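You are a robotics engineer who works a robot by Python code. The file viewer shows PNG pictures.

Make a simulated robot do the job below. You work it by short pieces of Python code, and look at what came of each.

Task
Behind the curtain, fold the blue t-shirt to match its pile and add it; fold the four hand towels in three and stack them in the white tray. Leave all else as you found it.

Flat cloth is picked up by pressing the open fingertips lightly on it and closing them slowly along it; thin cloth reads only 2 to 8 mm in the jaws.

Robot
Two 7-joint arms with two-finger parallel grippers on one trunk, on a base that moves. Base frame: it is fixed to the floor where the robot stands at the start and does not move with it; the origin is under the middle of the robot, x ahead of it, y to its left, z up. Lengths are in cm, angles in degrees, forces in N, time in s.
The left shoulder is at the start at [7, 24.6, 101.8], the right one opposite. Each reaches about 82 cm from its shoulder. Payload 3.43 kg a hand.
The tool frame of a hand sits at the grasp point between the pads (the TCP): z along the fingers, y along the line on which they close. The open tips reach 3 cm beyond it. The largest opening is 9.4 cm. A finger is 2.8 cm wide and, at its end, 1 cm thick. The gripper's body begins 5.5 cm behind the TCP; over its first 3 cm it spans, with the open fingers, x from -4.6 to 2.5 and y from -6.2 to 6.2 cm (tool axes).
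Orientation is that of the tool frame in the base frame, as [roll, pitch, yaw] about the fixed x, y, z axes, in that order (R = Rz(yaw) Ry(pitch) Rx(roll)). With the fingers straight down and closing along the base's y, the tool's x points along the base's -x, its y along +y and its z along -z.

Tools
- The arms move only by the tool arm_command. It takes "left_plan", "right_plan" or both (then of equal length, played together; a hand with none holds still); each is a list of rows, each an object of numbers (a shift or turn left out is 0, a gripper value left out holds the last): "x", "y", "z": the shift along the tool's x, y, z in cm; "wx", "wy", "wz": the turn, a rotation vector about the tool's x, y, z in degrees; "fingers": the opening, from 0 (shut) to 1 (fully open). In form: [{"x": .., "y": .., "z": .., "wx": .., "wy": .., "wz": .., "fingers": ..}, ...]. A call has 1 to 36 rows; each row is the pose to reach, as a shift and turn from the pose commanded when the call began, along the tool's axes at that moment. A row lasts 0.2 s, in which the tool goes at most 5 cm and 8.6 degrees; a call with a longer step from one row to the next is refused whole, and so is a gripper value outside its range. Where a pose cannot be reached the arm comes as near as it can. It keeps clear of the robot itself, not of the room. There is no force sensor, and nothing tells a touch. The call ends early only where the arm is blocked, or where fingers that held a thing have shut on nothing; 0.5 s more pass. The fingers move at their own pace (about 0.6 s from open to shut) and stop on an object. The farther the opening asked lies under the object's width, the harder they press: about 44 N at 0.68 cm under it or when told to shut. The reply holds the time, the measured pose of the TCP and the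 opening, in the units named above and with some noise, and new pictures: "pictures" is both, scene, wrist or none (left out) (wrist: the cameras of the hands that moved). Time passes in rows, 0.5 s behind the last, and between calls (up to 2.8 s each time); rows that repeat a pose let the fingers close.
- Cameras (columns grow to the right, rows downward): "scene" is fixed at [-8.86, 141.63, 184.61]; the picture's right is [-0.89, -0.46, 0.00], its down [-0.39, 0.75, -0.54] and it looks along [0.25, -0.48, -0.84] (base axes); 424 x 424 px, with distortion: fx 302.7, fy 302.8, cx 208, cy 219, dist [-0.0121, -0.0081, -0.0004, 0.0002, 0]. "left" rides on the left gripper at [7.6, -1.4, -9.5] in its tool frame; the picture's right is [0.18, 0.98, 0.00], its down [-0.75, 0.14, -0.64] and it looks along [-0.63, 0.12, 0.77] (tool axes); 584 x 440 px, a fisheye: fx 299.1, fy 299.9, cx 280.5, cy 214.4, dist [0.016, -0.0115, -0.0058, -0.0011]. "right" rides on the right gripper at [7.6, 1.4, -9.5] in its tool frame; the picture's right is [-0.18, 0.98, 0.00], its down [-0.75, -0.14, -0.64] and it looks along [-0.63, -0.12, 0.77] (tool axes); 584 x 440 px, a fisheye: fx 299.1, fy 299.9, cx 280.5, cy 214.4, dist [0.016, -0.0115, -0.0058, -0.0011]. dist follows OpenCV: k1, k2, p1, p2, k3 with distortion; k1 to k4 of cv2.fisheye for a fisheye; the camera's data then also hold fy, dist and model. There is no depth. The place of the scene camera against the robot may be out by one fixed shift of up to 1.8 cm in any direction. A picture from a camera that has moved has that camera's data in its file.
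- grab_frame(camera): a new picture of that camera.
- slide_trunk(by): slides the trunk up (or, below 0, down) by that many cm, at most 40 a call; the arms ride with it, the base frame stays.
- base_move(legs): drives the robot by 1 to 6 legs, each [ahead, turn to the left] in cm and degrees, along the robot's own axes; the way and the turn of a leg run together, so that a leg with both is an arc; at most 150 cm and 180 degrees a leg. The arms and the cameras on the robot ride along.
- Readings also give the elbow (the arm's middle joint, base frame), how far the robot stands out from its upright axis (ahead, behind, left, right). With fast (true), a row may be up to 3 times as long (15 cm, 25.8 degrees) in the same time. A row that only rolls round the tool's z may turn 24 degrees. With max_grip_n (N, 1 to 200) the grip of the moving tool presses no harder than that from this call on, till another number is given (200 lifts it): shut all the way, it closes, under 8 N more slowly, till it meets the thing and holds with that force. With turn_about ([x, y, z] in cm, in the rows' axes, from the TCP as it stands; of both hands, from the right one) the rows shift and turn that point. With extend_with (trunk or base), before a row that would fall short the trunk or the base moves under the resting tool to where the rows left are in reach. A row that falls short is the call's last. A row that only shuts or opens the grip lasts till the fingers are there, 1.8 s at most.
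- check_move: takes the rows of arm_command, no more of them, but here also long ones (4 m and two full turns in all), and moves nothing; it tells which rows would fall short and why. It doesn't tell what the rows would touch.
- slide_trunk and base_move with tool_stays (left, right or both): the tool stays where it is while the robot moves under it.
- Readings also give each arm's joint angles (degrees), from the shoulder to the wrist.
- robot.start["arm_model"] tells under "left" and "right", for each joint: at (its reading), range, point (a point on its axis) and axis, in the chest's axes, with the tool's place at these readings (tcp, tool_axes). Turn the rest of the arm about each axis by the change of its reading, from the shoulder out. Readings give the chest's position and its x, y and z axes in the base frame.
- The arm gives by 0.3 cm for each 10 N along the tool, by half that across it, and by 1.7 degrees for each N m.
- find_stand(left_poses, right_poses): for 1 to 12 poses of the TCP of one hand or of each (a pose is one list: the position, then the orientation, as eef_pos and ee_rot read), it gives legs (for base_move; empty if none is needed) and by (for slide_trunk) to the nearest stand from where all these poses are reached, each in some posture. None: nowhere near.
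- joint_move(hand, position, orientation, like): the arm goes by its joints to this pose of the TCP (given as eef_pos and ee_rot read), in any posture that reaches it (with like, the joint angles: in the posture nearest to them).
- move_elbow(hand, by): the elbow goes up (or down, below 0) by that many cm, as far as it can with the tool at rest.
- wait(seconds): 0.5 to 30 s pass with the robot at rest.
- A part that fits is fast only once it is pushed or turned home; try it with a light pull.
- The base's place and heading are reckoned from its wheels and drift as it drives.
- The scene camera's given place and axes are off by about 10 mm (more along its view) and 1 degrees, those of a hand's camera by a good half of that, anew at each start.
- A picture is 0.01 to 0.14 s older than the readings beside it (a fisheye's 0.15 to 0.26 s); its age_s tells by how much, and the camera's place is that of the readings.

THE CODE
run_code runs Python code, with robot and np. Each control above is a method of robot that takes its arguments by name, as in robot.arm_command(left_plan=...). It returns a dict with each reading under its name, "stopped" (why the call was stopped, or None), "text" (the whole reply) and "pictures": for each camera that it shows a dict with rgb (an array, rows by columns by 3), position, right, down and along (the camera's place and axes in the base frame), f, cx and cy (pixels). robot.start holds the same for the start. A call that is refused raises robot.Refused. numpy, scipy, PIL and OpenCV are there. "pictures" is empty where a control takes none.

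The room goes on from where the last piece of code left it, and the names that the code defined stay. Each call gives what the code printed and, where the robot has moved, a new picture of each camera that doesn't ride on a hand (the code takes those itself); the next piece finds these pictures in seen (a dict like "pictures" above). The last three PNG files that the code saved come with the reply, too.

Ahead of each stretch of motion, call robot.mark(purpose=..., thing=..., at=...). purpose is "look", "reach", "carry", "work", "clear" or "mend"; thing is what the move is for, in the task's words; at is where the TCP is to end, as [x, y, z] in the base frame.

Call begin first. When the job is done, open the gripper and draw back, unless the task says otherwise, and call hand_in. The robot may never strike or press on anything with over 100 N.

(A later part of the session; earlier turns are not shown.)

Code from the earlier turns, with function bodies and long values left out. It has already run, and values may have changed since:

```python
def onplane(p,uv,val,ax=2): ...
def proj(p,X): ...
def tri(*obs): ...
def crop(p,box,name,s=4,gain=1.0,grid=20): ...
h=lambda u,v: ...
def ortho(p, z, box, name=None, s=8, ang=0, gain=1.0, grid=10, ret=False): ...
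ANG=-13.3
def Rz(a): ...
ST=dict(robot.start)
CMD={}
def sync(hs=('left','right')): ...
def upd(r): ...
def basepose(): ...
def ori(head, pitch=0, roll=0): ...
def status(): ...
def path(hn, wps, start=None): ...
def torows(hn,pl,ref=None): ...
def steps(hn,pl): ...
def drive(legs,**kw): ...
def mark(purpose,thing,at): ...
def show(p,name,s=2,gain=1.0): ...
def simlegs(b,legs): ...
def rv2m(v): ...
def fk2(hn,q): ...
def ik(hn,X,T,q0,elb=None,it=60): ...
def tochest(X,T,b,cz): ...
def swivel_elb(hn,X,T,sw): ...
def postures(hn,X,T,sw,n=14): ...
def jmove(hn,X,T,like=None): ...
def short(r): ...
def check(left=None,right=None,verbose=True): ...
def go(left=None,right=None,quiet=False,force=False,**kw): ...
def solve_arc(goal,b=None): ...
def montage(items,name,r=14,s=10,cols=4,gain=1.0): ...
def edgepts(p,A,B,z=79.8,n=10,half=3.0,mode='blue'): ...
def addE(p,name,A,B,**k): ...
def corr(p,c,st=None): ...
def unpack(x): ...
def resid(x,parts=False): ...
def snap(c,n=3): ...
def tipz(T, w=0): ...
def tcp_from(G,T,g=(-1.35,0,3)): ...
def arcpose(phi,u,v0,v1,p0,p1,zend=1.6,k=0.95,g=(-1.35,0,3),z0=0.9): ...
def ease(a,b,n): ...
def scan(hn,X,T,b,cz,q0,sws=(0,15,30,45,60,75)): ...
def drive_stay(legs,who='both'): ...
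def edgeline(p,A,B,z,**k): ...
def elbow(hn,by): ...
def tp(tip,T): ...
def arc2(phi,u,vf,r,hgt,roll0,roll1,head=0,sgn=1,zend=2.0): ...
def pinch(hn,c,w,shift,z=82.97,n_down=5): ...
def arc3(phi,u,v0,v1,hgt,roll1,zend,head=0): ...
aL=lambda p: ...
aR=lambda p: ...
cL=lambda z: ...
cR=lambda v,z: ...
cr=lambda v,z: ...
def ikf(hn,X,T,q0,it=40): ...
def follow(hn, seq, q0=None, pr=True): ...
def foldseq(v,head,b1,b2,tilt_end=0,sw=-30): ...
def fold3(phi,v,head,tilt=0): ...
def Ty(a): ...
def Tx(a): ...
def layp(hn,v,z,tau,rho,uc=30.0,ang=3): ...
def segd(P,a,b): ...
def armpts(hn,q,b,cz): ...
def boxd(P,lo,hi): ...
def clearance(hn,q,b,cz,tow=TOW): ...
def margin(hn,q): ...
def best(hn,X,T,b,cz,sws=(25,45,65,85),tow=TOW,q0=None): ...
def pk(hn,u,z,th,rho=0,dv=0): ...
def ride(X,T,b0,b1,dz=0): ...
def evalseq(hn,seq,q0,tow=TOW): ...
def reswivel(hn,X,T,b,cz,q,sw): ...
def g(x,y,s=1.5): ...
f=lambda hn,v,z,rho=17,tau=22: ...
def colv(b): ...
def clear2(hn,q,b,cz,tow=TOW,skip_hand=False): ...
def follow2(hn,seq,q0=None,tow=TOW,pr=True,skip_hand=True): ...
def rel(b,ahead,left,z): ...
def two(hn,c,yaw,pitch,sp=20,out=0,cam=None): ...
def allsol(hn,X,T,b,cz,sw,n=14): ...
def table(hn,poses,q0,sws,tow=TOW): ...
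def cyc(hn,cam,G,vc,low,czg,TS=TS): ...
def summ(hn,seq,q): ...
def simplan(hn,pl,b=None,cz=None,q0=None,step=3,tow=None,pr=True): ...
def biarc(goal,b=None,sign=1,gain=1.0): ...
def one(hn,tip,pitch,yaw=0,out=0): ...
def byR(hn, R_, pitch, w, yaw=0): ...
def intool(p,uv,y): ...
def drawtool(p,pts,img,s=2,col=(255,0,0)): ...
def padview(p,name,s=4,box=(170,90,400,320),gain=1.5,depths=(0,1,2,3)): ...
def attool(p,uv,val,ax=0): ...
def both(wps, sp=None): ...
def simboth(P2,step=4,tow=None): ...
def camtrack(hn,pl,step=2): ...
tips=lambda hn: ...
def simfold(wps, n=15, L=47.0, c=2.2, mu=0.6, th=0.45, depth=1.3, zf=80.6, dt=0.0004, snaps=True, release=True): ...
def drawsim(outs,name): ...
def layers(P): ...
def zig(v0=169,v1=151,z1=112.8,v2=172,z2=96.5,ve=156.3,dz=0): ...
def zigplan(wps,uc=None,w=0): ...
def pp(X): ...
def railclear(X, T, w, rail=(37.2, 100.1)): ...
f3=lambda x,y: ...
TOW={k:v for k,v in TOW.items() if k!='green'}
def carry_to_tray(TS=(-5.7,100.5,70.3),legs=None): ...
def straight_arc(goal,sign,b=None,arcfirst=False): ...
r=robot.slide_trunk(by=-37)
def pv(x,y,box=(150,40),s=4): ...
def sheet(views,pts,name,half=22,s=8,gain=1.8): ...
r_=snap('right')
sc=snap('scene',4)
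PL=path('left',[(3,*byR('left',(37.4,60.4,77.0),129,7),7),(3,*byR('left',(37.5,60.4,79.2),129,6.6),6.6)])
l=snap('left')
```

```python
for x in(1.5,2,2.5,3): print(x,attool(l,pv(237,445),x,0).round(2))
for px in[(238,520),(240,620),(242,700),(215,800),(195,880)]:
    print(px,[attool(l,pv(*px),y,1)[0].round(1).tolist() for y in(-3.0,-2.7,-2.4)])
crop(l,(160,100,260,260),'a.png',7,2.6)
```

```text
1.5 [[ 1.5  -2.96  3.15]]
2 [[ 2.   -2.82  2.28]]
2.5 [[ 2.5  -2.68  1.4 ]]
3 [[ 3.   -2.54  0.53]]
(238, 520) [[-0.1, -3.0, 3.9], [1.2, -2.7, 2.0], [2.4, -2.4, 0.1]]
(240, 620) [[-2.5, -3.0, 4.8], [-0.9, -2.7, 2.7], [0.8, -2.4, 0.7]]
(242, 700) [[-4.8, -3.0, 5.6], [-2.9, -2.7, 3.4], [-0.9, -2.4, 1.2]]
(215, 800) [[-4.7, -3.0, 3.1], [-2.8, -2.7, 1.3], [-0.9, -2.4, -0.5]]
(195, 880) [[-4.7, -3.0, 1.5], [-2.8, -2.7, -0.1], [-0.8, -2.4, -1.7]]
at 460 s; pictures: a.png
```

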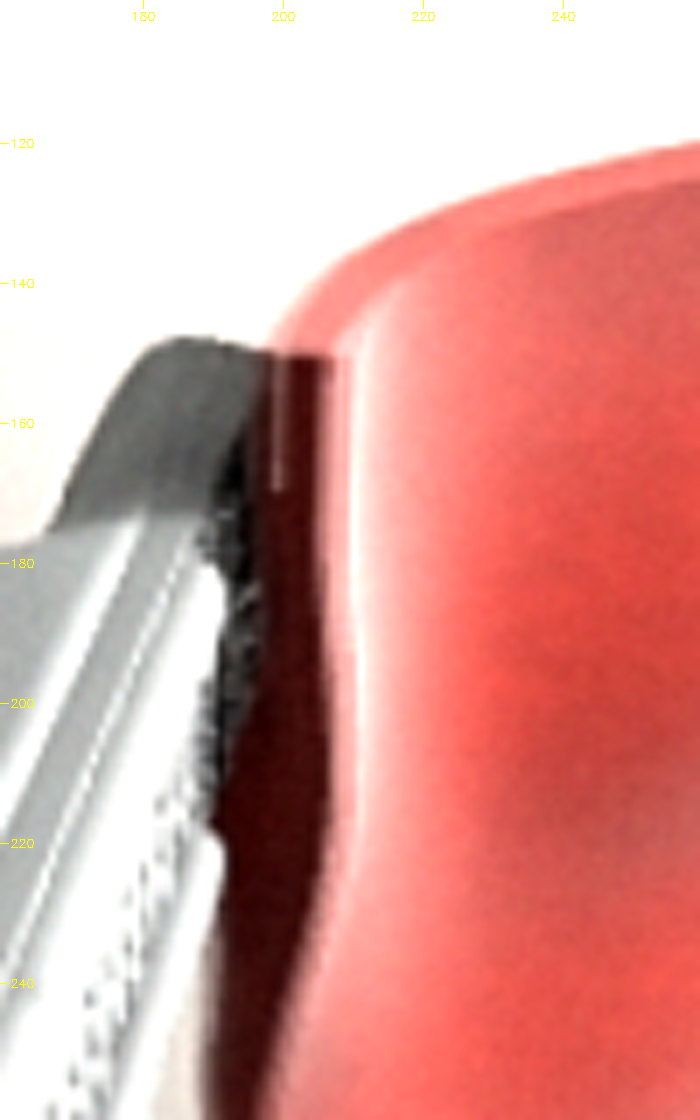

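```python
Rg=(37.5,60.4,79.3)
PL=path('left',[(3,*byR('left',Rg,129,3.0),3.0),(3,*byR('left',Rg,129,0.3),0),(2,None,None,0),(3,*one('left',(34.8,60.3,79.6),127),0)])
go(PL,None)
l=snap('left'); r_=snap('right'); show(l,'l.png',1.5,1.5); show(r_,'r.png',1.5,1.5)
sc=snap('scene',4); crop(sc,(170,70,260,180),'s.png',7,1.3)
```

```text
t 463.0 stopped None base [-32.03  35.51   5.7 ] chest z 87.2 out [70.0, 27.0, 31.0, 31.0]
  left [32.35 60.34 77.72] err [-0.06  0.04 -0.07] rot err 0.1 w 0.73 elbow [-0.01 63.09 95.1 ] q [ 112.   -0.    8.   86. -142. -126.  130.]
  right [33.16 39.27 78.05] err [-0.05 -0.03 -0.14] rot err 0.2 w 0.69 elbow [ 4.44 20.78 91.2 ] q [103.  -9.  29.  74. -45. 127.  11.]
at 464 s; pictures: scene, l.png, r.png, s.png
```

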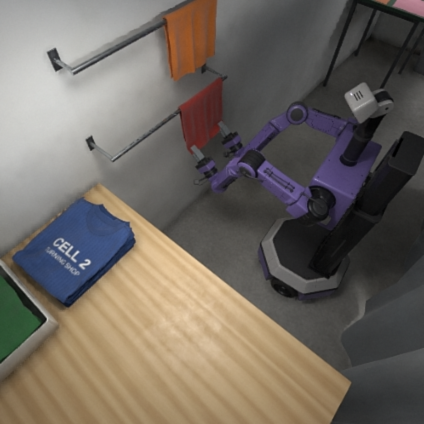

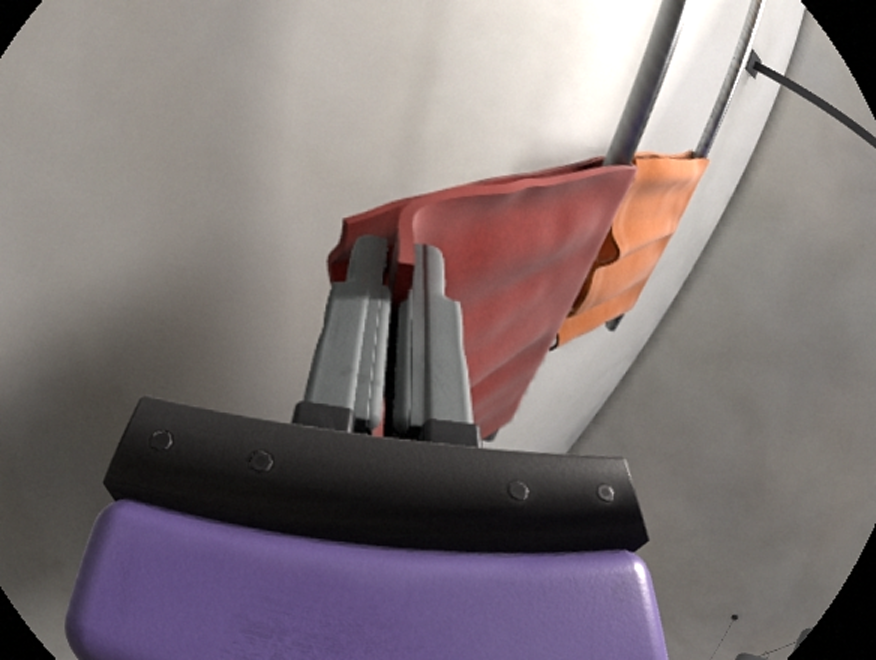

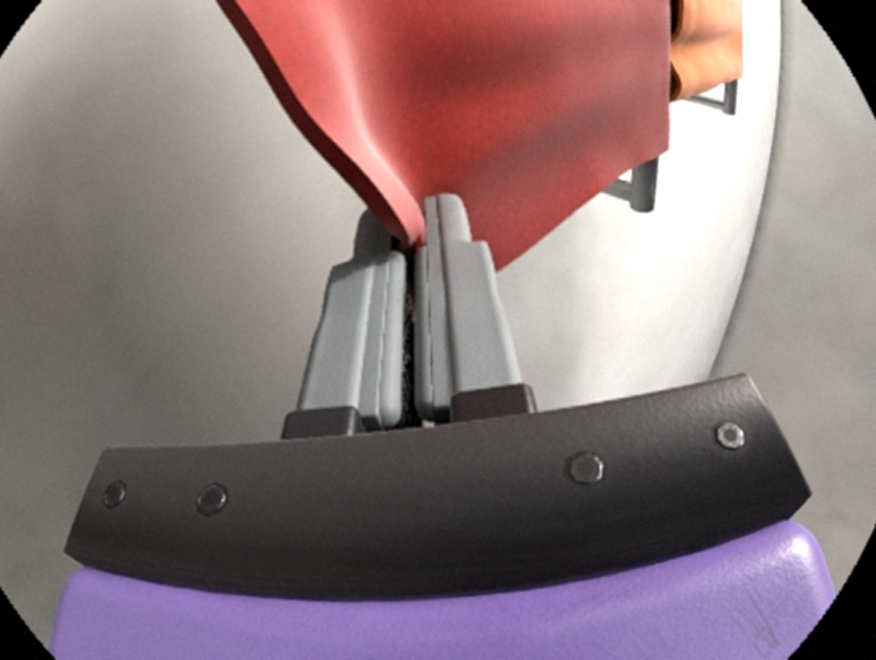

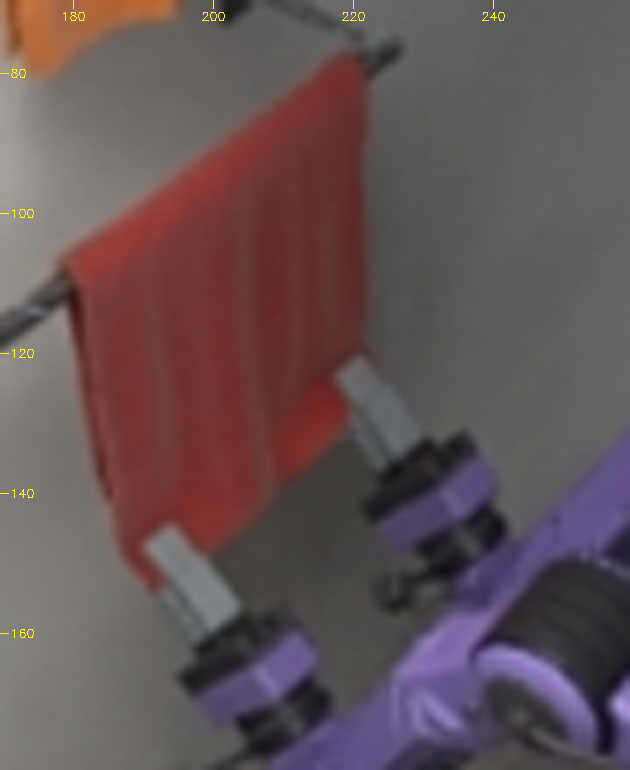

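```python
SP=21.6
mark('carry','red hand towel',(28,165,137))
P2=both([(4,(27,48.8,80.5),2,116,0),(6,(19,47.3,84.5),5,76,0),(6,(8,45,94.5),7,40,0)])
print(check(*P2,verbose=True))
print(TOW if len(str(TOW))<600 else type(TOW))
```

```text
left 16 rows, max step 3.0 cm 6.7 deg
right 16 rows, max step 2.9 cm 6.7 deg
left hand would fall short: row 11, 12, 13 (row 11: joint 1, 4 at its end (1 is at the shoulder); short by 2.3 cm and 6.0 degrees; another posture of the arm reaches the last pose; with extend_with the robot looks for a place from which the rows are in reach)
False
{'red': (35, 36.3, 61.4, 78, 101.5), 'orange': (39, 36.3, 61.4, 111, 134)}
at 464 s; pictures: scene
```

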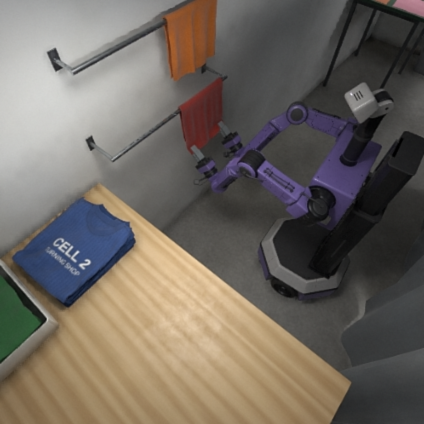

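```python
for W in [[(4,(28,48.5,81),2,114,0),(6,(21,46.5,86),5,76,0),(6,(10,43.5,95.5),7,40,0)],
          [(4,(28,48.5,81),3,114,0),(6,(22,46,86),7,76,0),(6,(11,42.5,96),9,40,0)],
          [(4,(28,48.5,81),2,114,0),(6,(23,46.5,87),5,76,0),(6,(12,43.5,97),7,42,0)]]:
    P2=both(W); print(check(*P2,verbose=False))
```

```text
True
True
True
at 467 s; pictures: scene
```

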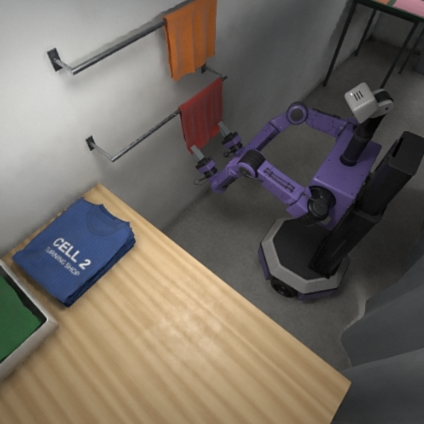

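```python
P2=both([(4,(28,48.5,81),2,114,0),(6,(21,46.5,86),5,76,0),(6,(9.5,43.5,95.5),7,40,0)])
go(*P2,quiet=True)
r=robot.slide_trunk(by=37); upd(r); sync(); status()
print(tips('left'),tips('right'),CMD['left'][2],CMD['right'][2])
l=snap('left'); r_=snap('right'); show(l,'l.png',1.5,1.3); show(r_,'r.png',1.5,1.3)
sc=snap('scene',4); crop(sc,(130,0,330,200),'s.png',4,1.3)
```

```text
Traceback (most recent call last):
  File "code188", line 3, in <module>
    r=robot.slide_trunk(by=37); upd(r); sync(); status()
                                        ~~~~^^
  File "code5", line 19, in sync
    X,T=meas(hn); CMD[hn]=[X,T,CMD[hn][2] if hn in CMD else 9.4]
        ~~~~^^^^
  File "code5", line 16, in meas
    return b2r(ST[hn+'_eef_pos']), W['R'].T@Rot.from_euler('xyz',ST[hn+'_ee_rot'],degrees=True).as_matrix()
           ~~~^^^^^^^^^^^^^^^^^^^
  File "code5", line 8, in b2r
    def b2r(X): return (np.array(X,float)-W['t'])@W['R']
                                          ~^^^^^
TypeError: list indices must be integers or slices, not str
at 479 s; pictures: scene
```

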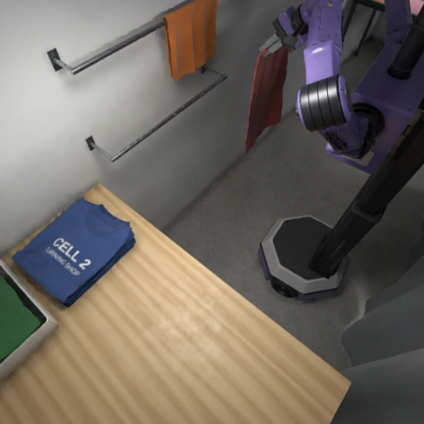

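```python
print(ANG)
W={'R':Rz(ANG),'t':np.zeros(3)}
print(basepose())
sync(); status()
print(tips('left'),tips('right'),CMD['left'][2],CMD['right'][2])
l=snap('left'); r_=snap('right'); show(l,'l.png',1.5,1.3); show(r_,'r.png',1.5,1.3)
sc=snap('scene',4); crop(sc,(130,0,330,200),'s.png',4,1.3)
```

```text
-13.3
(np.float64(-32.029099554170244), np.float64(35.5142461802169), np.float64(5.700000000000003))
t 478.6 stopped None base [-32.03  35.51   5.7 ] chest z 124.23 out [44.0, 27.0, 52.0, 46.0]
  left [  6.2   53.94 134.6 ] err [0. 0. 0.] rot err 0.0 w 0.73 elbow [-22.97  81.09 144.6 ] q [165.  48.  65. 125. -42. -95.  10.]
  right [  8.85  32.56 134.6 ] err [0. 0. 0.] rot err 0.0 w 0.49 elbow [ -5.21  -1.85 142.7 ] q [138.  38.  91. 119.  63. 111. -46.]
[  8.12  54.18 132.31] [ 10.77  32.79 132.31] 0.0 0.0
at 482 s; pictures: l.png, r.png, s.png
```

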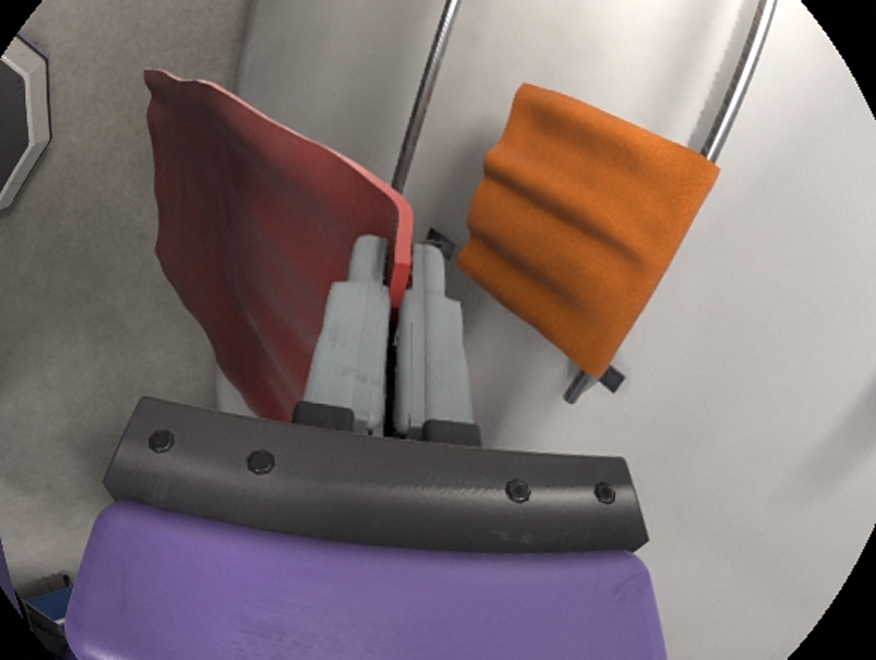

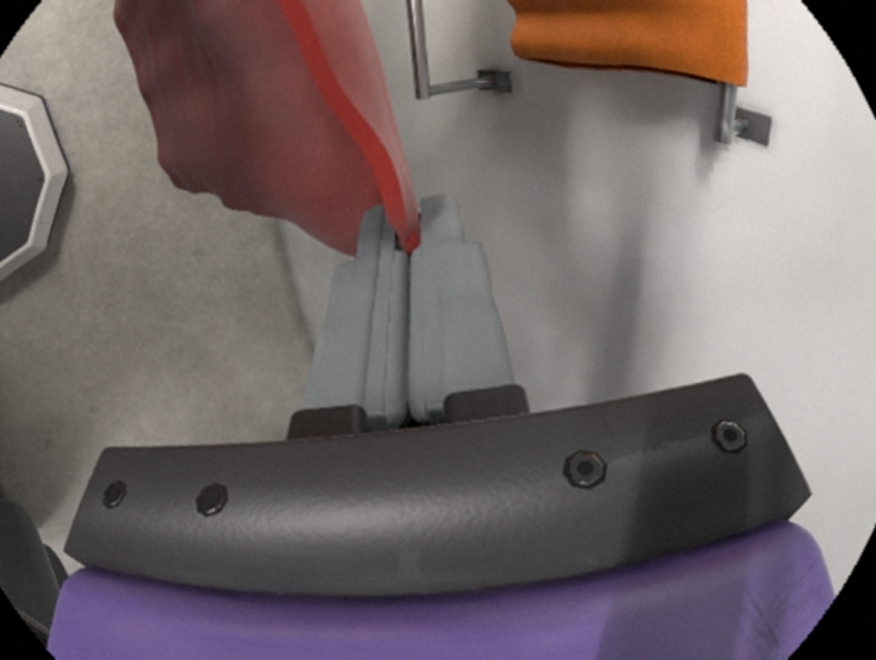

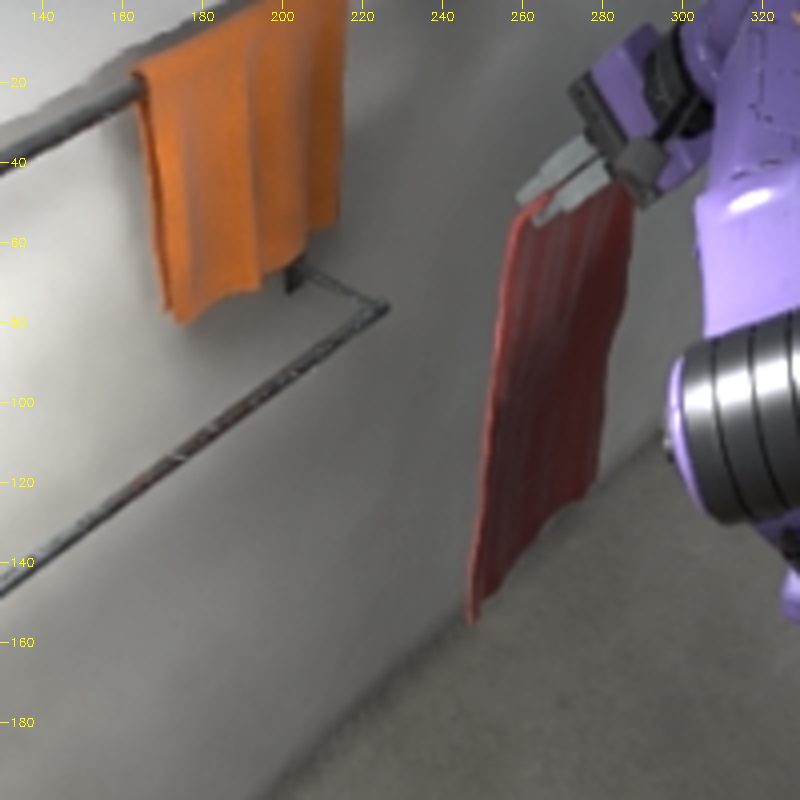

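```python
TOW.pop('red')
TS=(-5.7,100.5,70.3)
lg=straight_arc(TS,1,arcfirst=True); print(np.round(lg,1))
legs,c_,cv_=carry_to_tray(TS=TS,legs=lg); print(c_,cv_)
OFAR=(snap('left'),snap('right'))
```

```text
[[ 5.7 64.6]
 [65.5  0. ]]
t 487.7 stopped None base [-32.03  35.51   5.7 ] chest z 124.3 out [62.0, 27.0, 49.0, 45.0]
  left [ 21.85  56.29 138.57] err [-0.03  0.01  0.04] rot err 0.3 w 0.73 elbow [-15.31  79.1  143.2 ] q [146.  41.  66. 113. -91. -86.  18.]
  right [ 26.92  35.31 138.59] err [-0.08  0.02  0.06] rot err 0.2 w 0.43 elbow [ -1.07  -0.25 139.09] q [126.  35.  84. 104.  36.  79. -41.]
t 489.4 stopped None base [-32.03  35.51   5.7 ] chest z 124.29 out [62.0, 27.0, 49.0, 40.0]
  left [ 21.92  56.26 138.51] err [ 0.04 -0.01 -0.02] rot err 0.2 w 0.73 elbow [-15.31  79.1  143.1 ] q [146.  41.  66. 113. -91. -86.  18.]
  right [ 27.01  35.25 138.51] err [ 0.01 -0.04 -0.02] rot err 0.3 w 0.43 elbow [-11.29   5.14 150.1 ] q [161.  20.  44. 104.  67.  45. -16.]
[[ 5.7 64.6]
 [65.5  0. ]] 98.22212931535852
{'left': [18, 22, 29, 23, 14, 6, 11, 15, 20, 24, 28], 'right': [13, 13, 15, 21, 27, 27, 23, 20, 16, 12, 9]}
[[27.0, 35.0], [27.0, 49.0], [23.0, 62.0], [17.0, 74.0], [8.0, 84.0], [-2.0, 92.0], [2.0, 104.0], [7.0, 117.0], [11.0, 129.0], [15.0, 141.0], [20.0, 154.0]]
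6 98.22212931535852
at 490 s; pictures: scene
```

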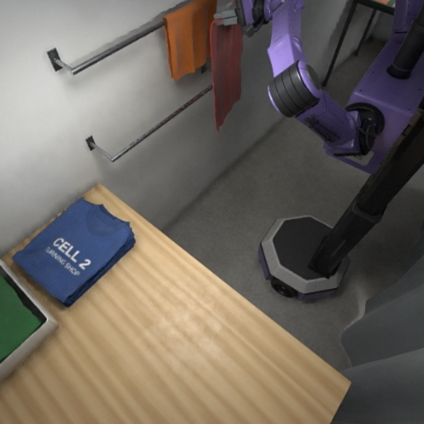

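```python
padview(OFAR[1],'r.png',3,(170,60,400,320))
drive(legs)
l=snap('left'); r_=snap('right'); show(l,'l.png',1.5,1.2); show(r_,'r2.png',1.5,1.2)
```

```text
t 499.1 stopped None base [ -8.49 101.59  72.6 ] chest z 124.29 out [62.0, 27.0, 49.0, 40.0]
  left [ -6.3  159.06 138.61] err [0. 0. 0.] rot err 0.0 w 0.73 elbow [-41.84 133.97 143.2 ] q [146.  41.  66. 113. -91. -86.  18.]
  right [ 15.06 155.47 138.65] err [0. 0. 0.] rot err 0.0 w 0.43 elbow [ 27.76 108.6  150.01] q [161.  20.  44. 104.  66.  45. -16.]
at 499 s; pictures: scene, r.png, l.png, r2.png
```

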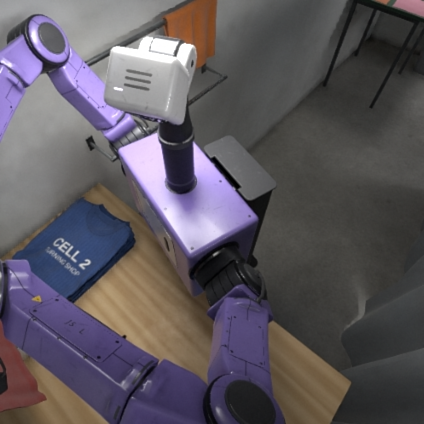

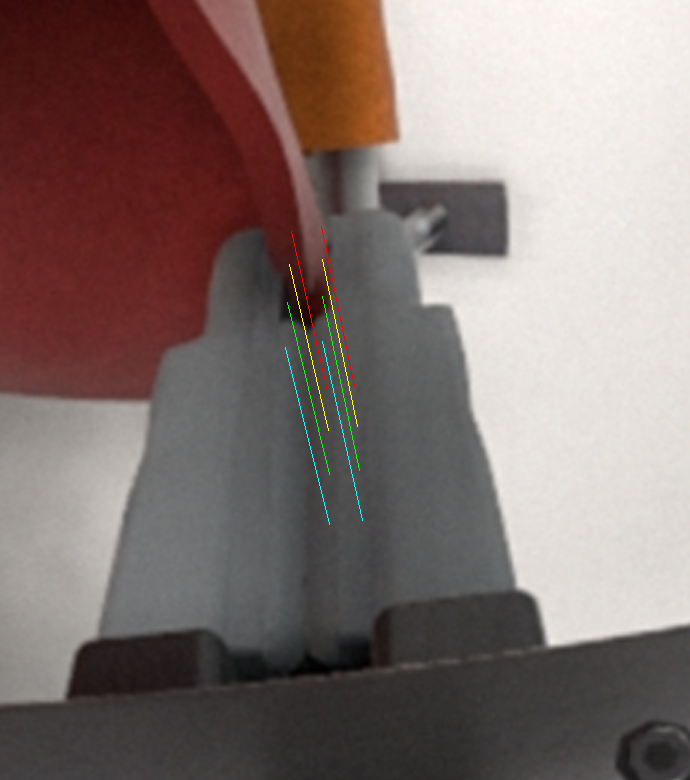

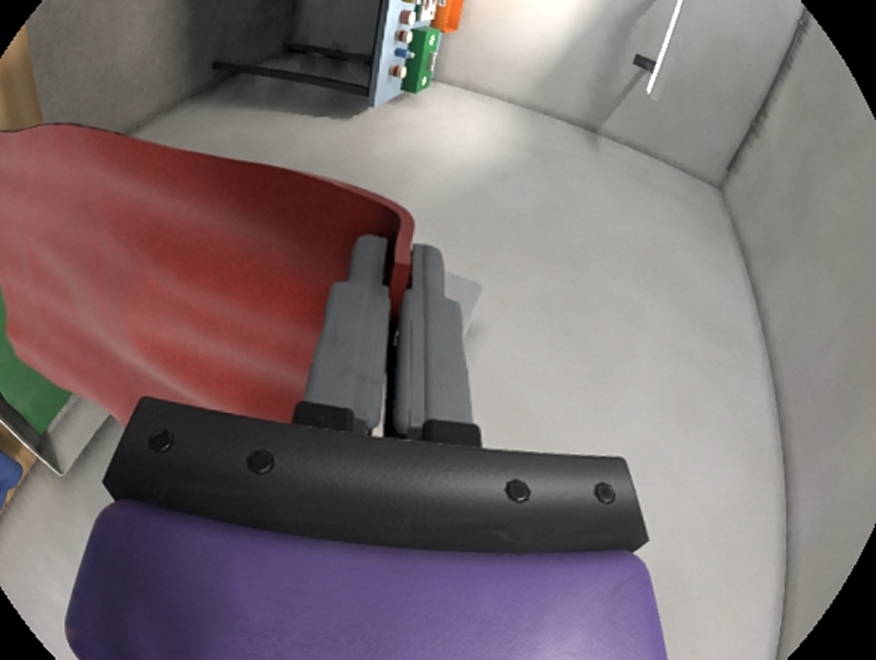

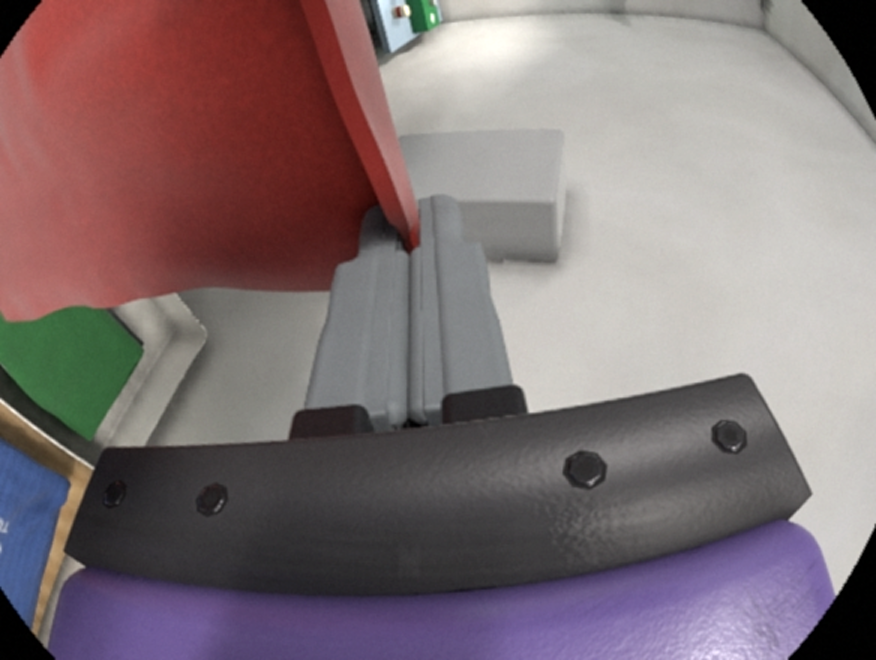

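```python
print('FR',onplane(r_,g(206,332),88.9),'NR(l)',onplane(l,g(62,474),88.9),'NR(r)',onplane(r_,g(92,468),88.9))
ortho(r_,88.9,(0,60,135,190),'a.png',10,gain=1.3,grid=5)
ortho(r_,83.2,(0,60,135,190),'b.png',10,gain=1.3,grid=5)
print(colv(basepose()))
DZ=2.8
P2=both([(10,(28,165,138.3),89,60,0)]); print(check(*P2,verbose=True))
```

```text
FR [[ 48.01 174.61  88.9 ]] NR(l) [[ 48.09 148.27  88.9 ]] NR(r) [[ 42.5  148.05  88.9 ]]
98.85691143376148
left 10 rows, max step 2.4 cm 1.3 deg
right 10 rows, max step 2.5 cm 1.3 deg
every row is in reach
True
at 502 s; pictures: scene, a.png, b.png
```

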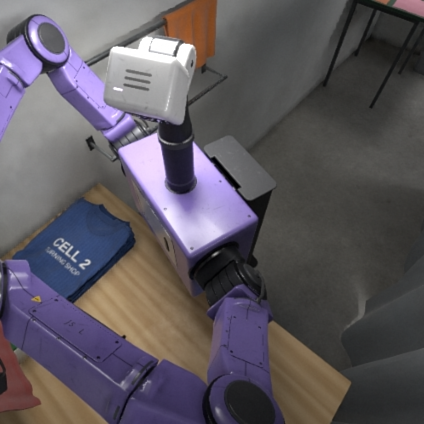

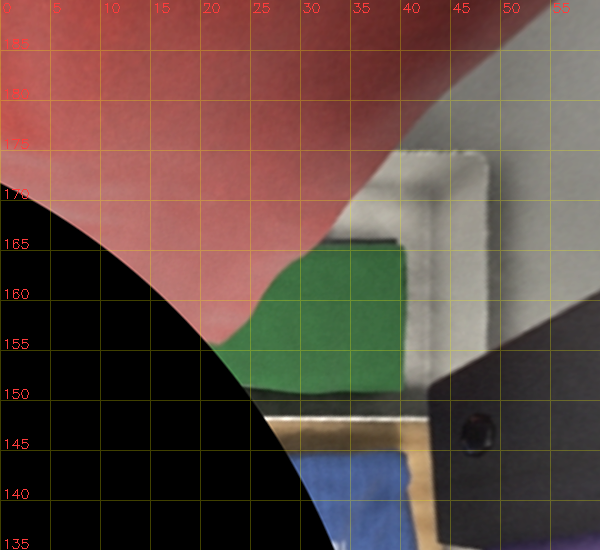

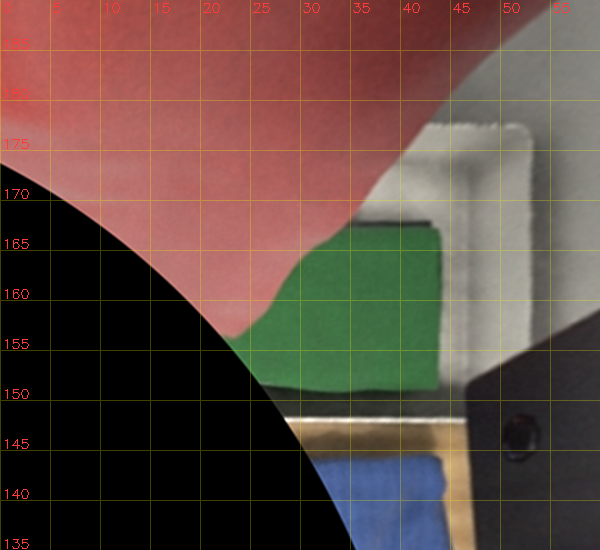

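```python
UC=29.6
P2=both([(10,(UC-.3,164.5,137.8),89,60,0),(5,(UC,168.2,132.6),90,55,0)]); go(*P2)
l=snap('left'); r_=snap('right'); show(l,'l.png',1.5,1.2); show(r_,'r.png',1.5,1.2)
```

```text
left hand would fall short: row 10, 11, 12, 13, 14, 15 (row 10: the arm would meet the robot's body; short by 0.6 cm and 1.0 degrees; no clear posture reaches the last pose from here; it does with the base 45.0 cm ahead and 0.0 to the left; with extend_with the robot looks for a place from which the rows are in reach)
Traceback (most recent call last):
  File "code194", line 2, in <module>
    P2=both([(10,(UC-.3,164.5,137.8),89,60,0),(5,(UC,168.2,132.6),90,55,0)]); go(*P2)
                                                                              ~~^^^^^
  File "code9", line 23, in go
    if not force and not check(left,right,verbose=False): raise RuntimeError('not run: check failed')
                                                          ^^^^^^^^^^^^^^^^^^^^^^^^^^^^^^^^^^^^^^^^^^^
RuntimeError: not run: check failed
at 504 s; pictures: scene
```

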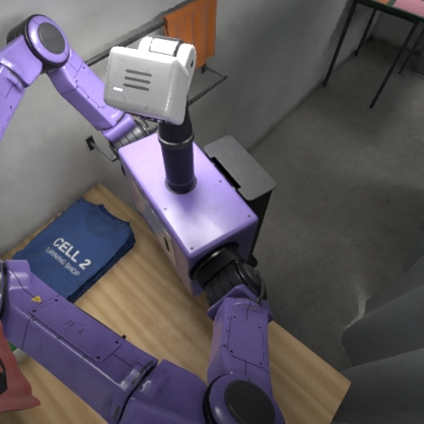

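```python
b0=basepose()
for bb in[(-8.49,101.59,72.6),(-8.49,101.59,67),(-9.0,100.1,67),(-9.3,99.2,66),(-4.5,99.6,70.3)]: print(bb,colv(bb))
```

```text
(-8.49, 101.59, 72.6) 98.85496595146321
(-8.49, 101.59, 67) 99.97428216417809
(-9.0, 100.1, 67) 98.48428216417808
(-9.3, 99.2, 66) 97.7860936849024
(-4.5, 99.6, 70.3) 97.32212931535858
at 504 s; pictures: none, as the robot has not moved
```

```python
def foldwps(v0,DZ,UC):
    return [(10,(UC-.3,v0-3.7,135+DZ),89,60,0),(4,(UC,v0,128.6+DZ),90,54,0),(3,(UC,v0-1.5,125.6+DZ),90,52,0),(2,(UC,v0-7.2,122.3+DZ),90,43,0),(5,(UC,v0-18.2,112.7+DZ),90,15,0),
            (2,(UC,v0-14.5,111+DZ),90,22,0),(5,(UC,v0+1.7,96.9+DZ),90,50,0),(1,(UC,v0-.7,94.7+DZ),90,45,0),(4,(UC,v0-13.5,85+DZ),90,22,0)]
def check_from(bc,wps):
    b0=basepose(); out=[]
    for hn in('left','right'):
        w_=[(n,*ride(*two(hn,c,yaw,p,SP),bc,b0),w) for n,c,yaw,p,w in wps]
        out.append(path(hn,w_))
    return check(*out,verbose=False)
for lg in [[(-3,-6.6)],[(-3,-8.6)],[(-2.5,-5)]]:
    bc=tuple(simlegs(b0,lg)[-1]); print(lg,np.round(bc,1),round(colv(bc),1),check_from(bc,foldwps(168.3,2.8,29.6)))
```

```text
left hand would fall short: row 12, 13, 14, 15 (row 12: the arm would meet the robot's body; short by 2.1 cm and 2.0 degrees; another posture of the arm reaches the last pose; with extend_with the robot looks for a place from which the rows are in reach)
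right hand would fall short: row 12, 13, 14, 15, 16, 30, 31, 32 (row 12: the arm is stretched; short by 1.8 cm and 1.0 degrees; another posture of the arm reaches the last pose; with extend_with the robot looks for a place from which the rows are in reach)
[(-3, -6.6)] [-9.5 98.8 66. ] 97.4 False
right hand would fall short: row 11, 12, 13, 14, 15, 16, 17, 29, 30, 31, 32, 33 (row 11: the arm is stretched; short by 0.8 cm and 1.0 degrees; another posture of the arm reaches the last pose; with extend_with the robot looks for a place from which the rows are in reach)
[(-3, -8.6)] [-9.6 98.8 64. ] 97.8 False
left hand would fall short: row 11, 12, 13, 14, 15, 16 (row 11: the arm would meet the robot's body; short by 0.8 cm and 1.0 degrees; another posture of the arm reaches the last pose; with extend_with the robot looks for a place from which the rows are in reach)
right hand would fall short: row 13, 14, 15, 31 (row 13: the arm is stretched; short by 0.6 cm and 0.0 degrees; another posture of the arm reaches the last pose; with extend_with the robot looks for a place from which the rows are in reach)
[(-2.5, -5)] [-9.3 99.2 67.6] 97.5 False
at 504 s; pictures: scene
```

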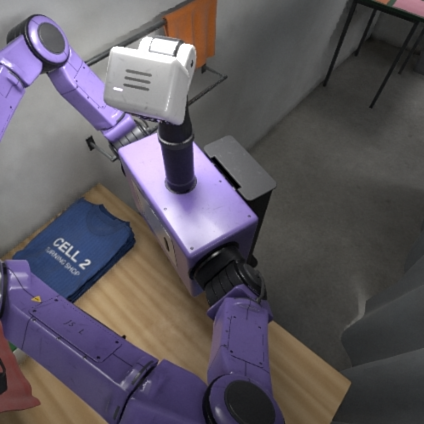

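```python
import io,contextlib
def qcheck(bc,wps):
    f=io.StringIO()
    with contextlib.redirect_stdout(f): ok=check_from(bc,wps)
    return ok,[ln[:95] for ln in f.getvalue().splitlines()]
for bc in[(-3.5,99.8,68),(-3.5,99.8,73),(-1.5,100,70),(-1.5,100,73),(-1.5,100,76)]:
    print(bc,round(colv(bc),1),qcheck(bc,foldwps(168.3,2.8,29.6)))
for bc in[(-3.5,99.8,70.5),(-1.5,100,73)]:
    print({hn:clear2(hn,np.array(ST[hn+'_joint angles']),bc,124.3,TOW) for hn in('left','right')})
```

```text
(-3.5, 99.8, 68) 98.0 (True, [])
(-3.5, 99.8, 73) 97.0 (True, [])
(-1.5, 100, 70) 97.8 (True, [])
(-1.5, 100, 73) 97.2 (True, [])
(-1.5, 100, 76) 96.6 (True, [])
{'left': (np.float64(30.458766233087047), 'curtain'), 'right': (np.float64(6.783042177422273), 'rail')}
{'left': (np.float64(31.010439189106584), 'curtain'), 'right': (np.float64(5.509661880471515), 'rail')}
at 504 s; pictures: scene
```

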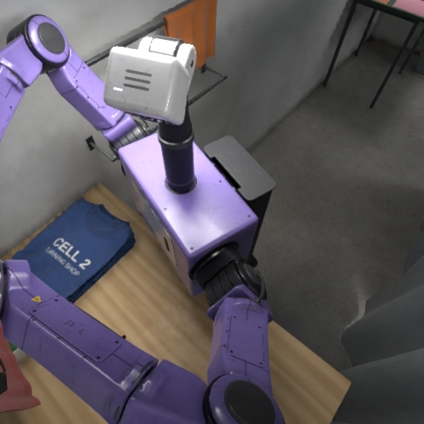

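```python
def arc_to(b,p):
    d=np.array(p[:2])-np.array(b[:2]); L=np.hypot(*d); al=(np.degrees(np.arctan2(d[1],d[0]))-b[2]+180)%360-180
    return (L*np.radians(al)/np.sin(np.radians(al)) if abs(al)>1e-3 else L, 2*al)
TS2=(-3.8,99.6,70.5)
for l1 in[[(-22,0),(0,-24)],[(-24,0),(0,-21)],[(-26,0),(0,-20)]]:
    b1=tuple(simlegs(b0,l1)[-1]); a=arc_to(b1,TS2); sl=simlegs(b0,l1+[a])
    print(l1,np.round(a,1),sl[-1].round(1),round(max(colv(b) for b in sl[5:]),1),{hn:min((round(clear2(hn,np.array(ST[hn+'_joint angles']),tuple(b),124.3,TOW)[0],1),i) for i,b in enumerate(sl[::4])) for hn in('left','right')},
      np.max([ride(*CMD['right'][:2],b0,tuple(b))[0][0] for b in sl]).round(1))
```

```text
[(-22, 0), (0, -24)] [22.2 21.5] [-3.8 99.6 70.1] 97.4 {'left': (np.float64(17.7), 5), 'right': (np.float64(6.9), 15)} 28.4
[(-24, 0), (0, -21)] [24.1 17.7] [-3.8 99.6 69.3] 97.5 {'left': (np.float64(17.1), 5), 'right': (np.float64(6.8), 15)} 25.8
[(-26, 0), (0, -20)] [26.1 17.5] [-3.8 99.6 70.1] 97.4 {'left': (np.float64(16.5), 5), 'right': (np.float64(6.9), 15)} 24.7
at 504 s; pictures: none, as the robot has not moved
```

```python
mark('mend','red hand towel',(29.6,165,137.5))
ok=drive([(-22,0),(0,-23.5)])
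b1=basepose(); a=arc_to(b1,TS2); sl=simlegs(b1,[a]); print(a,sl[-1],max(colv(b) for b in sl))
if ok and 67<sl[-1][2]<75 and max(colv(b) for b in sl)<98.3: drive([a])
l=snap('left'); r_=snap('right'); show(r_,'r.png',1.5,1.2)
ortho(r_,88.9,(0,60,135,190),'a.png',10,gain=1.3,grid=5)
ortho(r_,83.2,(0,60,135,190),'b.png',10,gain=1.3,grid=5)
```

```text
t 507.7 stopped None base [-15.22  80.29  48.3 ] chest z 124.29 out [62.0, 27.0, 49.0, 40.0]
  left [ 10.82 132.16 138.55] err [0. 0. 0.] rot err 0.0 w 0.73 elbow [-32.03 123.75 143.2 ] q [146.  41.  66. 113. -91. -86.  18.]
  right [ 28.8  120.18 138.57] err [0. 0. 0.] rot err 0.0 w 0.43 elbow [ 21.04  72.28 150.1 ] q [161.  20.  44. 104.  66.  45. -16.]
(np.float64(22.572790913684514), np.float64(22.196099822924168)) [-3.8 99.6 70.5] 97.28329948794142
t 510.3 stopped None base [-3.93 99.61 70.4 ] chest z 124.29 out [62.0, 27.0, 49.0, 40.0]
  left [  0.75 157.52 138.58] err [0. 0. 0.] rot err 0.0 w 0.73 elbow [-35.71 133.67 143.3 ] q [146.  41.  66. 113. -91. -86.  18.]
  right [ 21.92 153.19 138.62] err [0. 0. 0.] rot err 0.0 w 0.43 elbow [ 32.89 106.01 150.09] q [161.  20.  44. 104.  66.  45. -15.]
at 510 s; pictures: scene, r.png, a.png, b.png
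```

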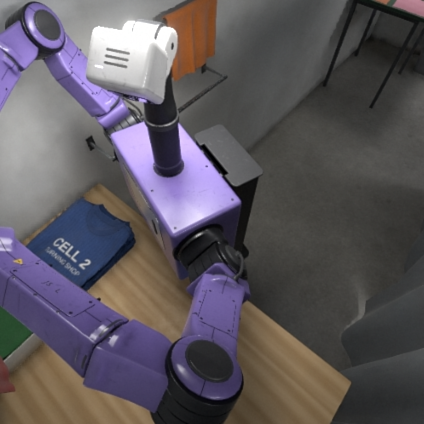

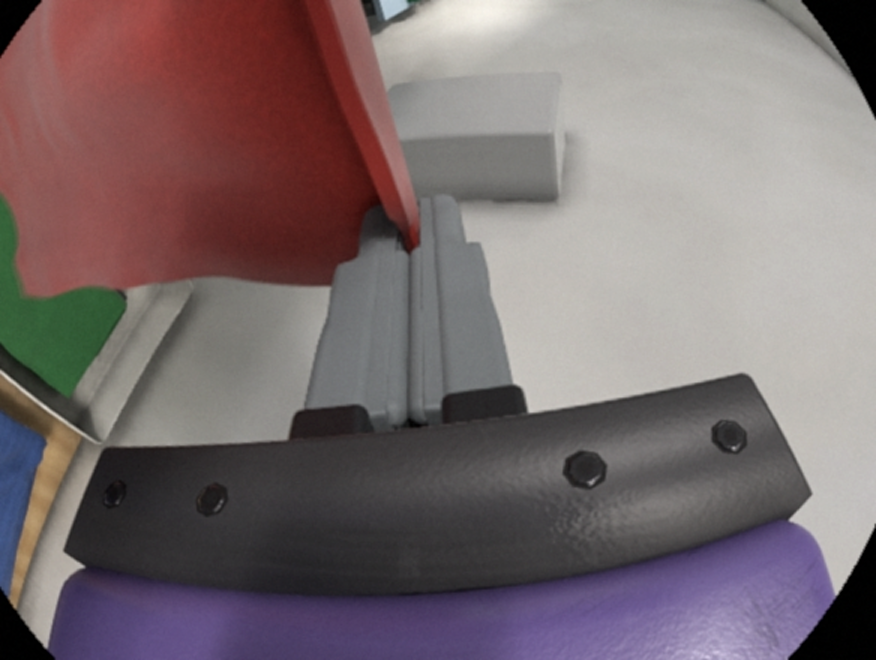

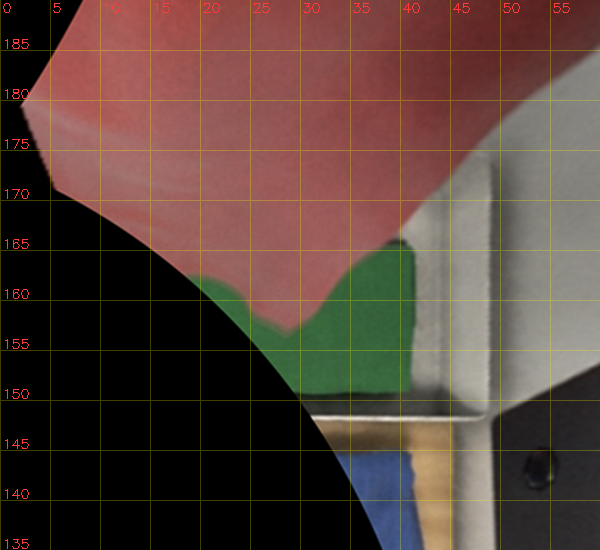

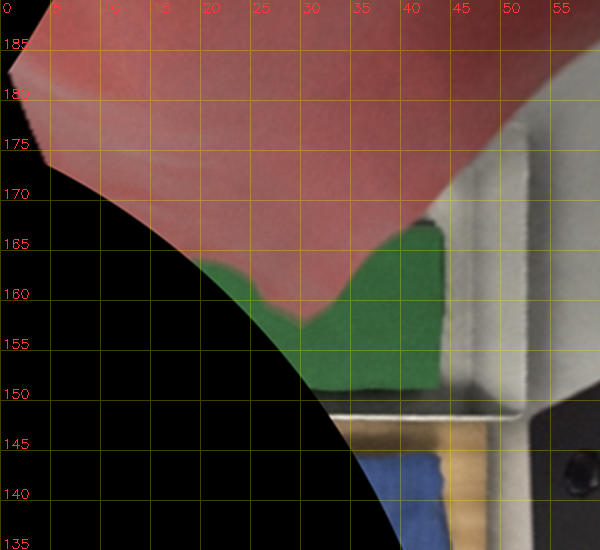

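```python
UC=29.8
mark('carry','red hand towel',(UC,168.2,132))
P2=both([(9,(UC-.3,164.5,137.8),89,60,0),(5,(UC,168.2,132.4),90,55,0)]); go(*P2)
l=snap('left'); r_=snap('right'); show(l,'l.png',1.5,1.2); show(r_,'r.png',1.5,1.2)
ortho(l,83.4,(8,52,145,180),'a.png',14,gain=1.3,grid=5)
```

```text
t 514.0 stopped None base [-3.92 99.61 70.4 ] chest z 124.29 out [80.0, 27.0, 31.0, 42.0]
  left [ 18.97 165.85 134.04] err [-0.03  0.11 -0.08] rot err 0.2 w 0.73 elbow [-10.44 135.43 138.8 ] q [123.  -7.  68.  44. -74. -90.   7.]
  right [ 40.52 165.87 134.04] err [-0.08  0.13 -0.08] rot err 0.3 w 0.43 elbow [ 38.62 117.43 138.2 ] q [ 123.   24.   60.   50.  108.   51. -102.]
at 514 s; pictures: scene, l.png, r.png, a.png
```

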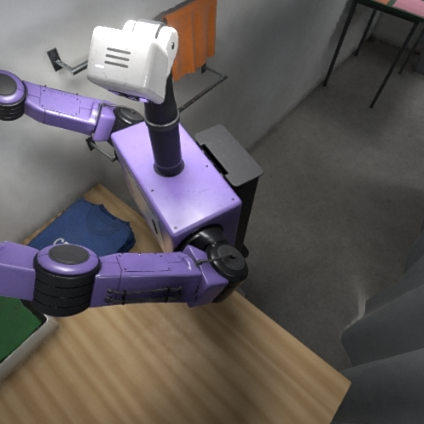

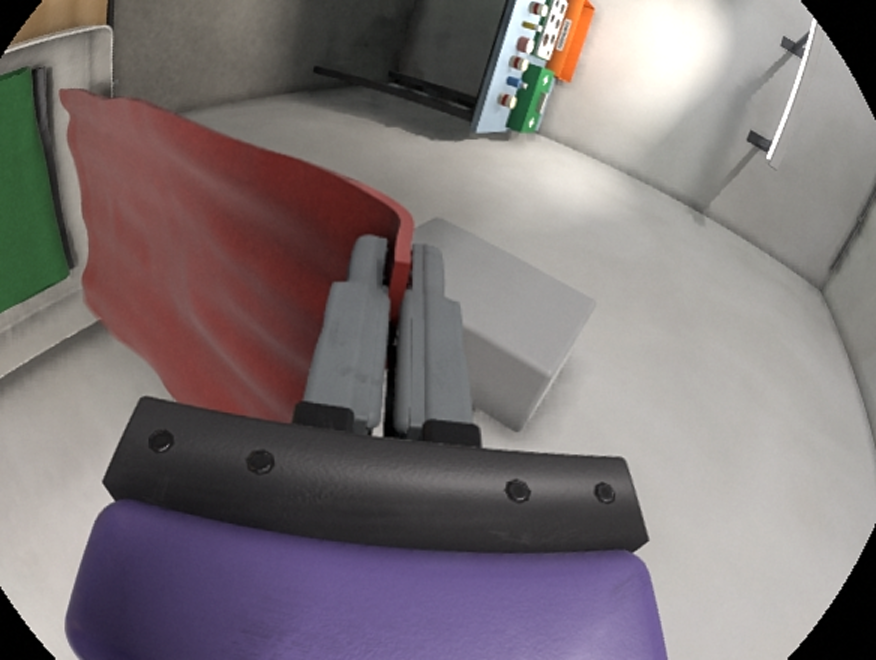

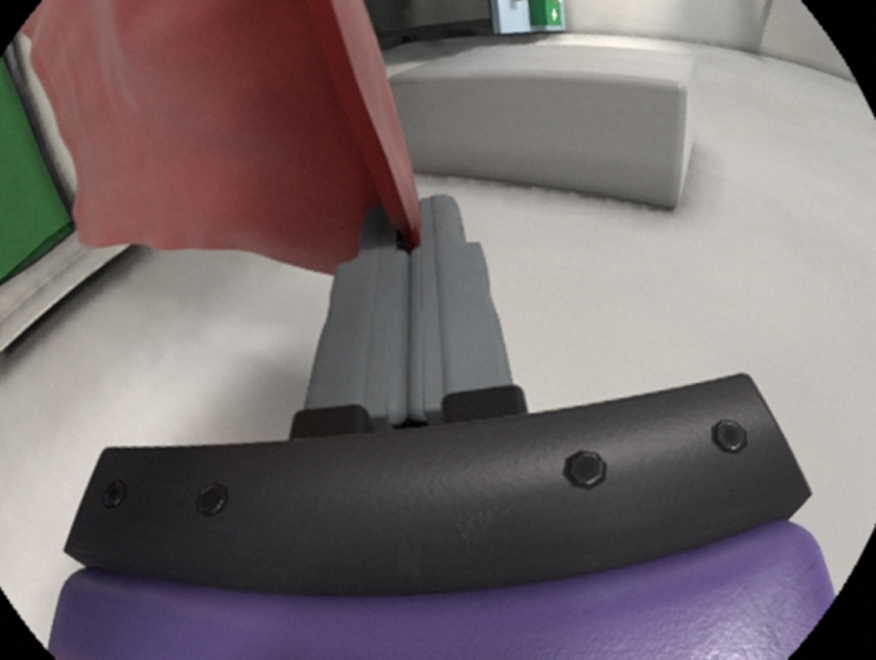

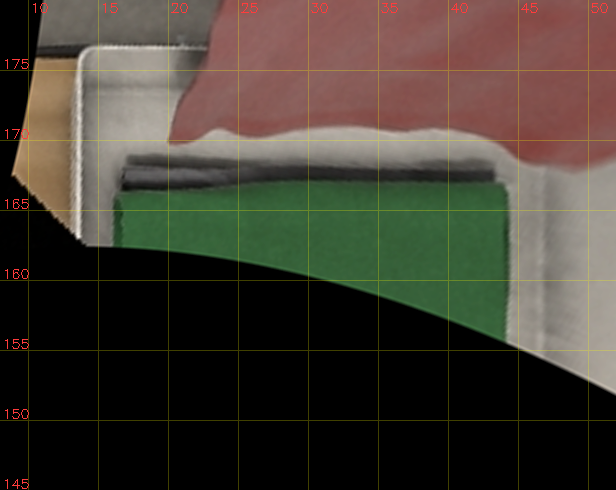

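```python
print(tri((l,g(60,92)),(r_,g(22,30)))); print(tri((l,g(87,303)),(r_,g(79,242))))
crop(l,(20,40,110,230),'a.png',5,1.3); crop(r_,(0,0,110,190),'b.png',5,1.3)
for z in(85,86,87,88): print(z,onplane(l,g(60,92),z)[0].round(1),onplane(l,g(87,303),z)[0].round(1),onplane(r_,g(79,242),z)[0].round(1))
```

```text
(array([ 20.08, 169.59,  84.92]), array([0.06, 0.06]))
(array([ 44.89, 166.45,  90.07]), array([0.45, 0.45]))
85 [ 20.1 169.5  85. ] [ 48.5 167.9  85. ] [ 46.1 166.6  85. ]
86 [ 19.9 169.3  86. ] [ 47.7 167.7  86. ] [ 45.9 166.5  86. ]
87 [ 19.7 169.1  87. ] [ 47.  167.5  87. ] [ 45.6 166.4  87. ]
88 [ 19.5 168.8  88. ] [ 46.3 167.3  88. ] [ 45.4 166.3  88. ]
at 514 s; pictures: a.png, b.png
```

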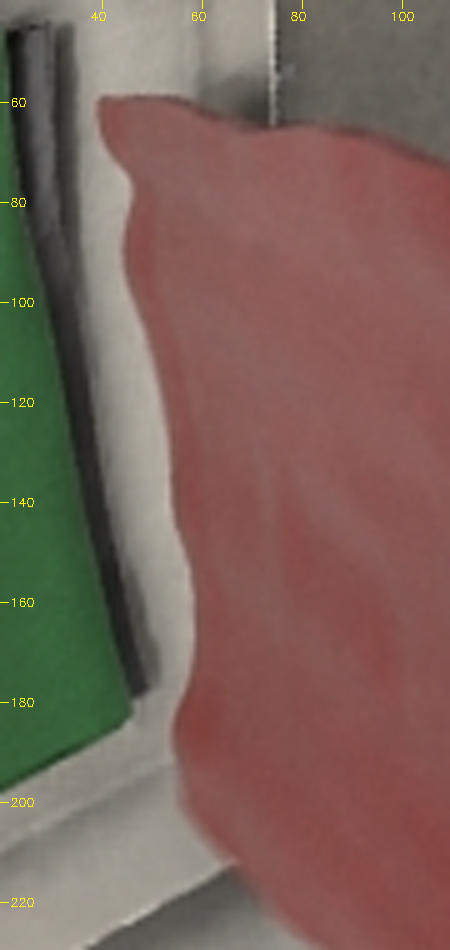

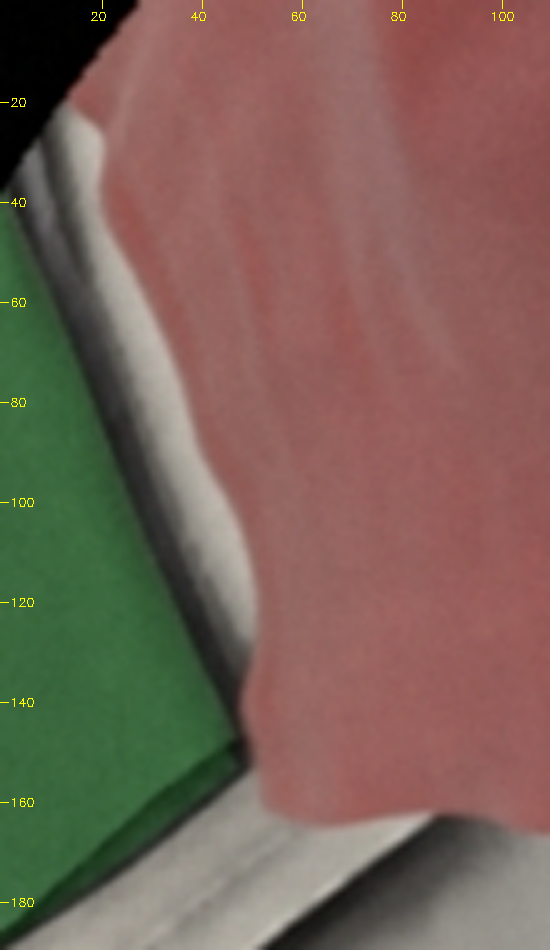

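```python
l=snap('left'); r_=snap('right')
crop(l,(20,30,110,230),'a.png',5,1.3); crop(r_,(0,0,110,190),'b.png',5,1.3)
ortho(l,86,(8,52,155,180),'c.png',14,gain=1.3,grid=5)
```

```text
at 517 s; pictures: a.png, b.png, c.png
```

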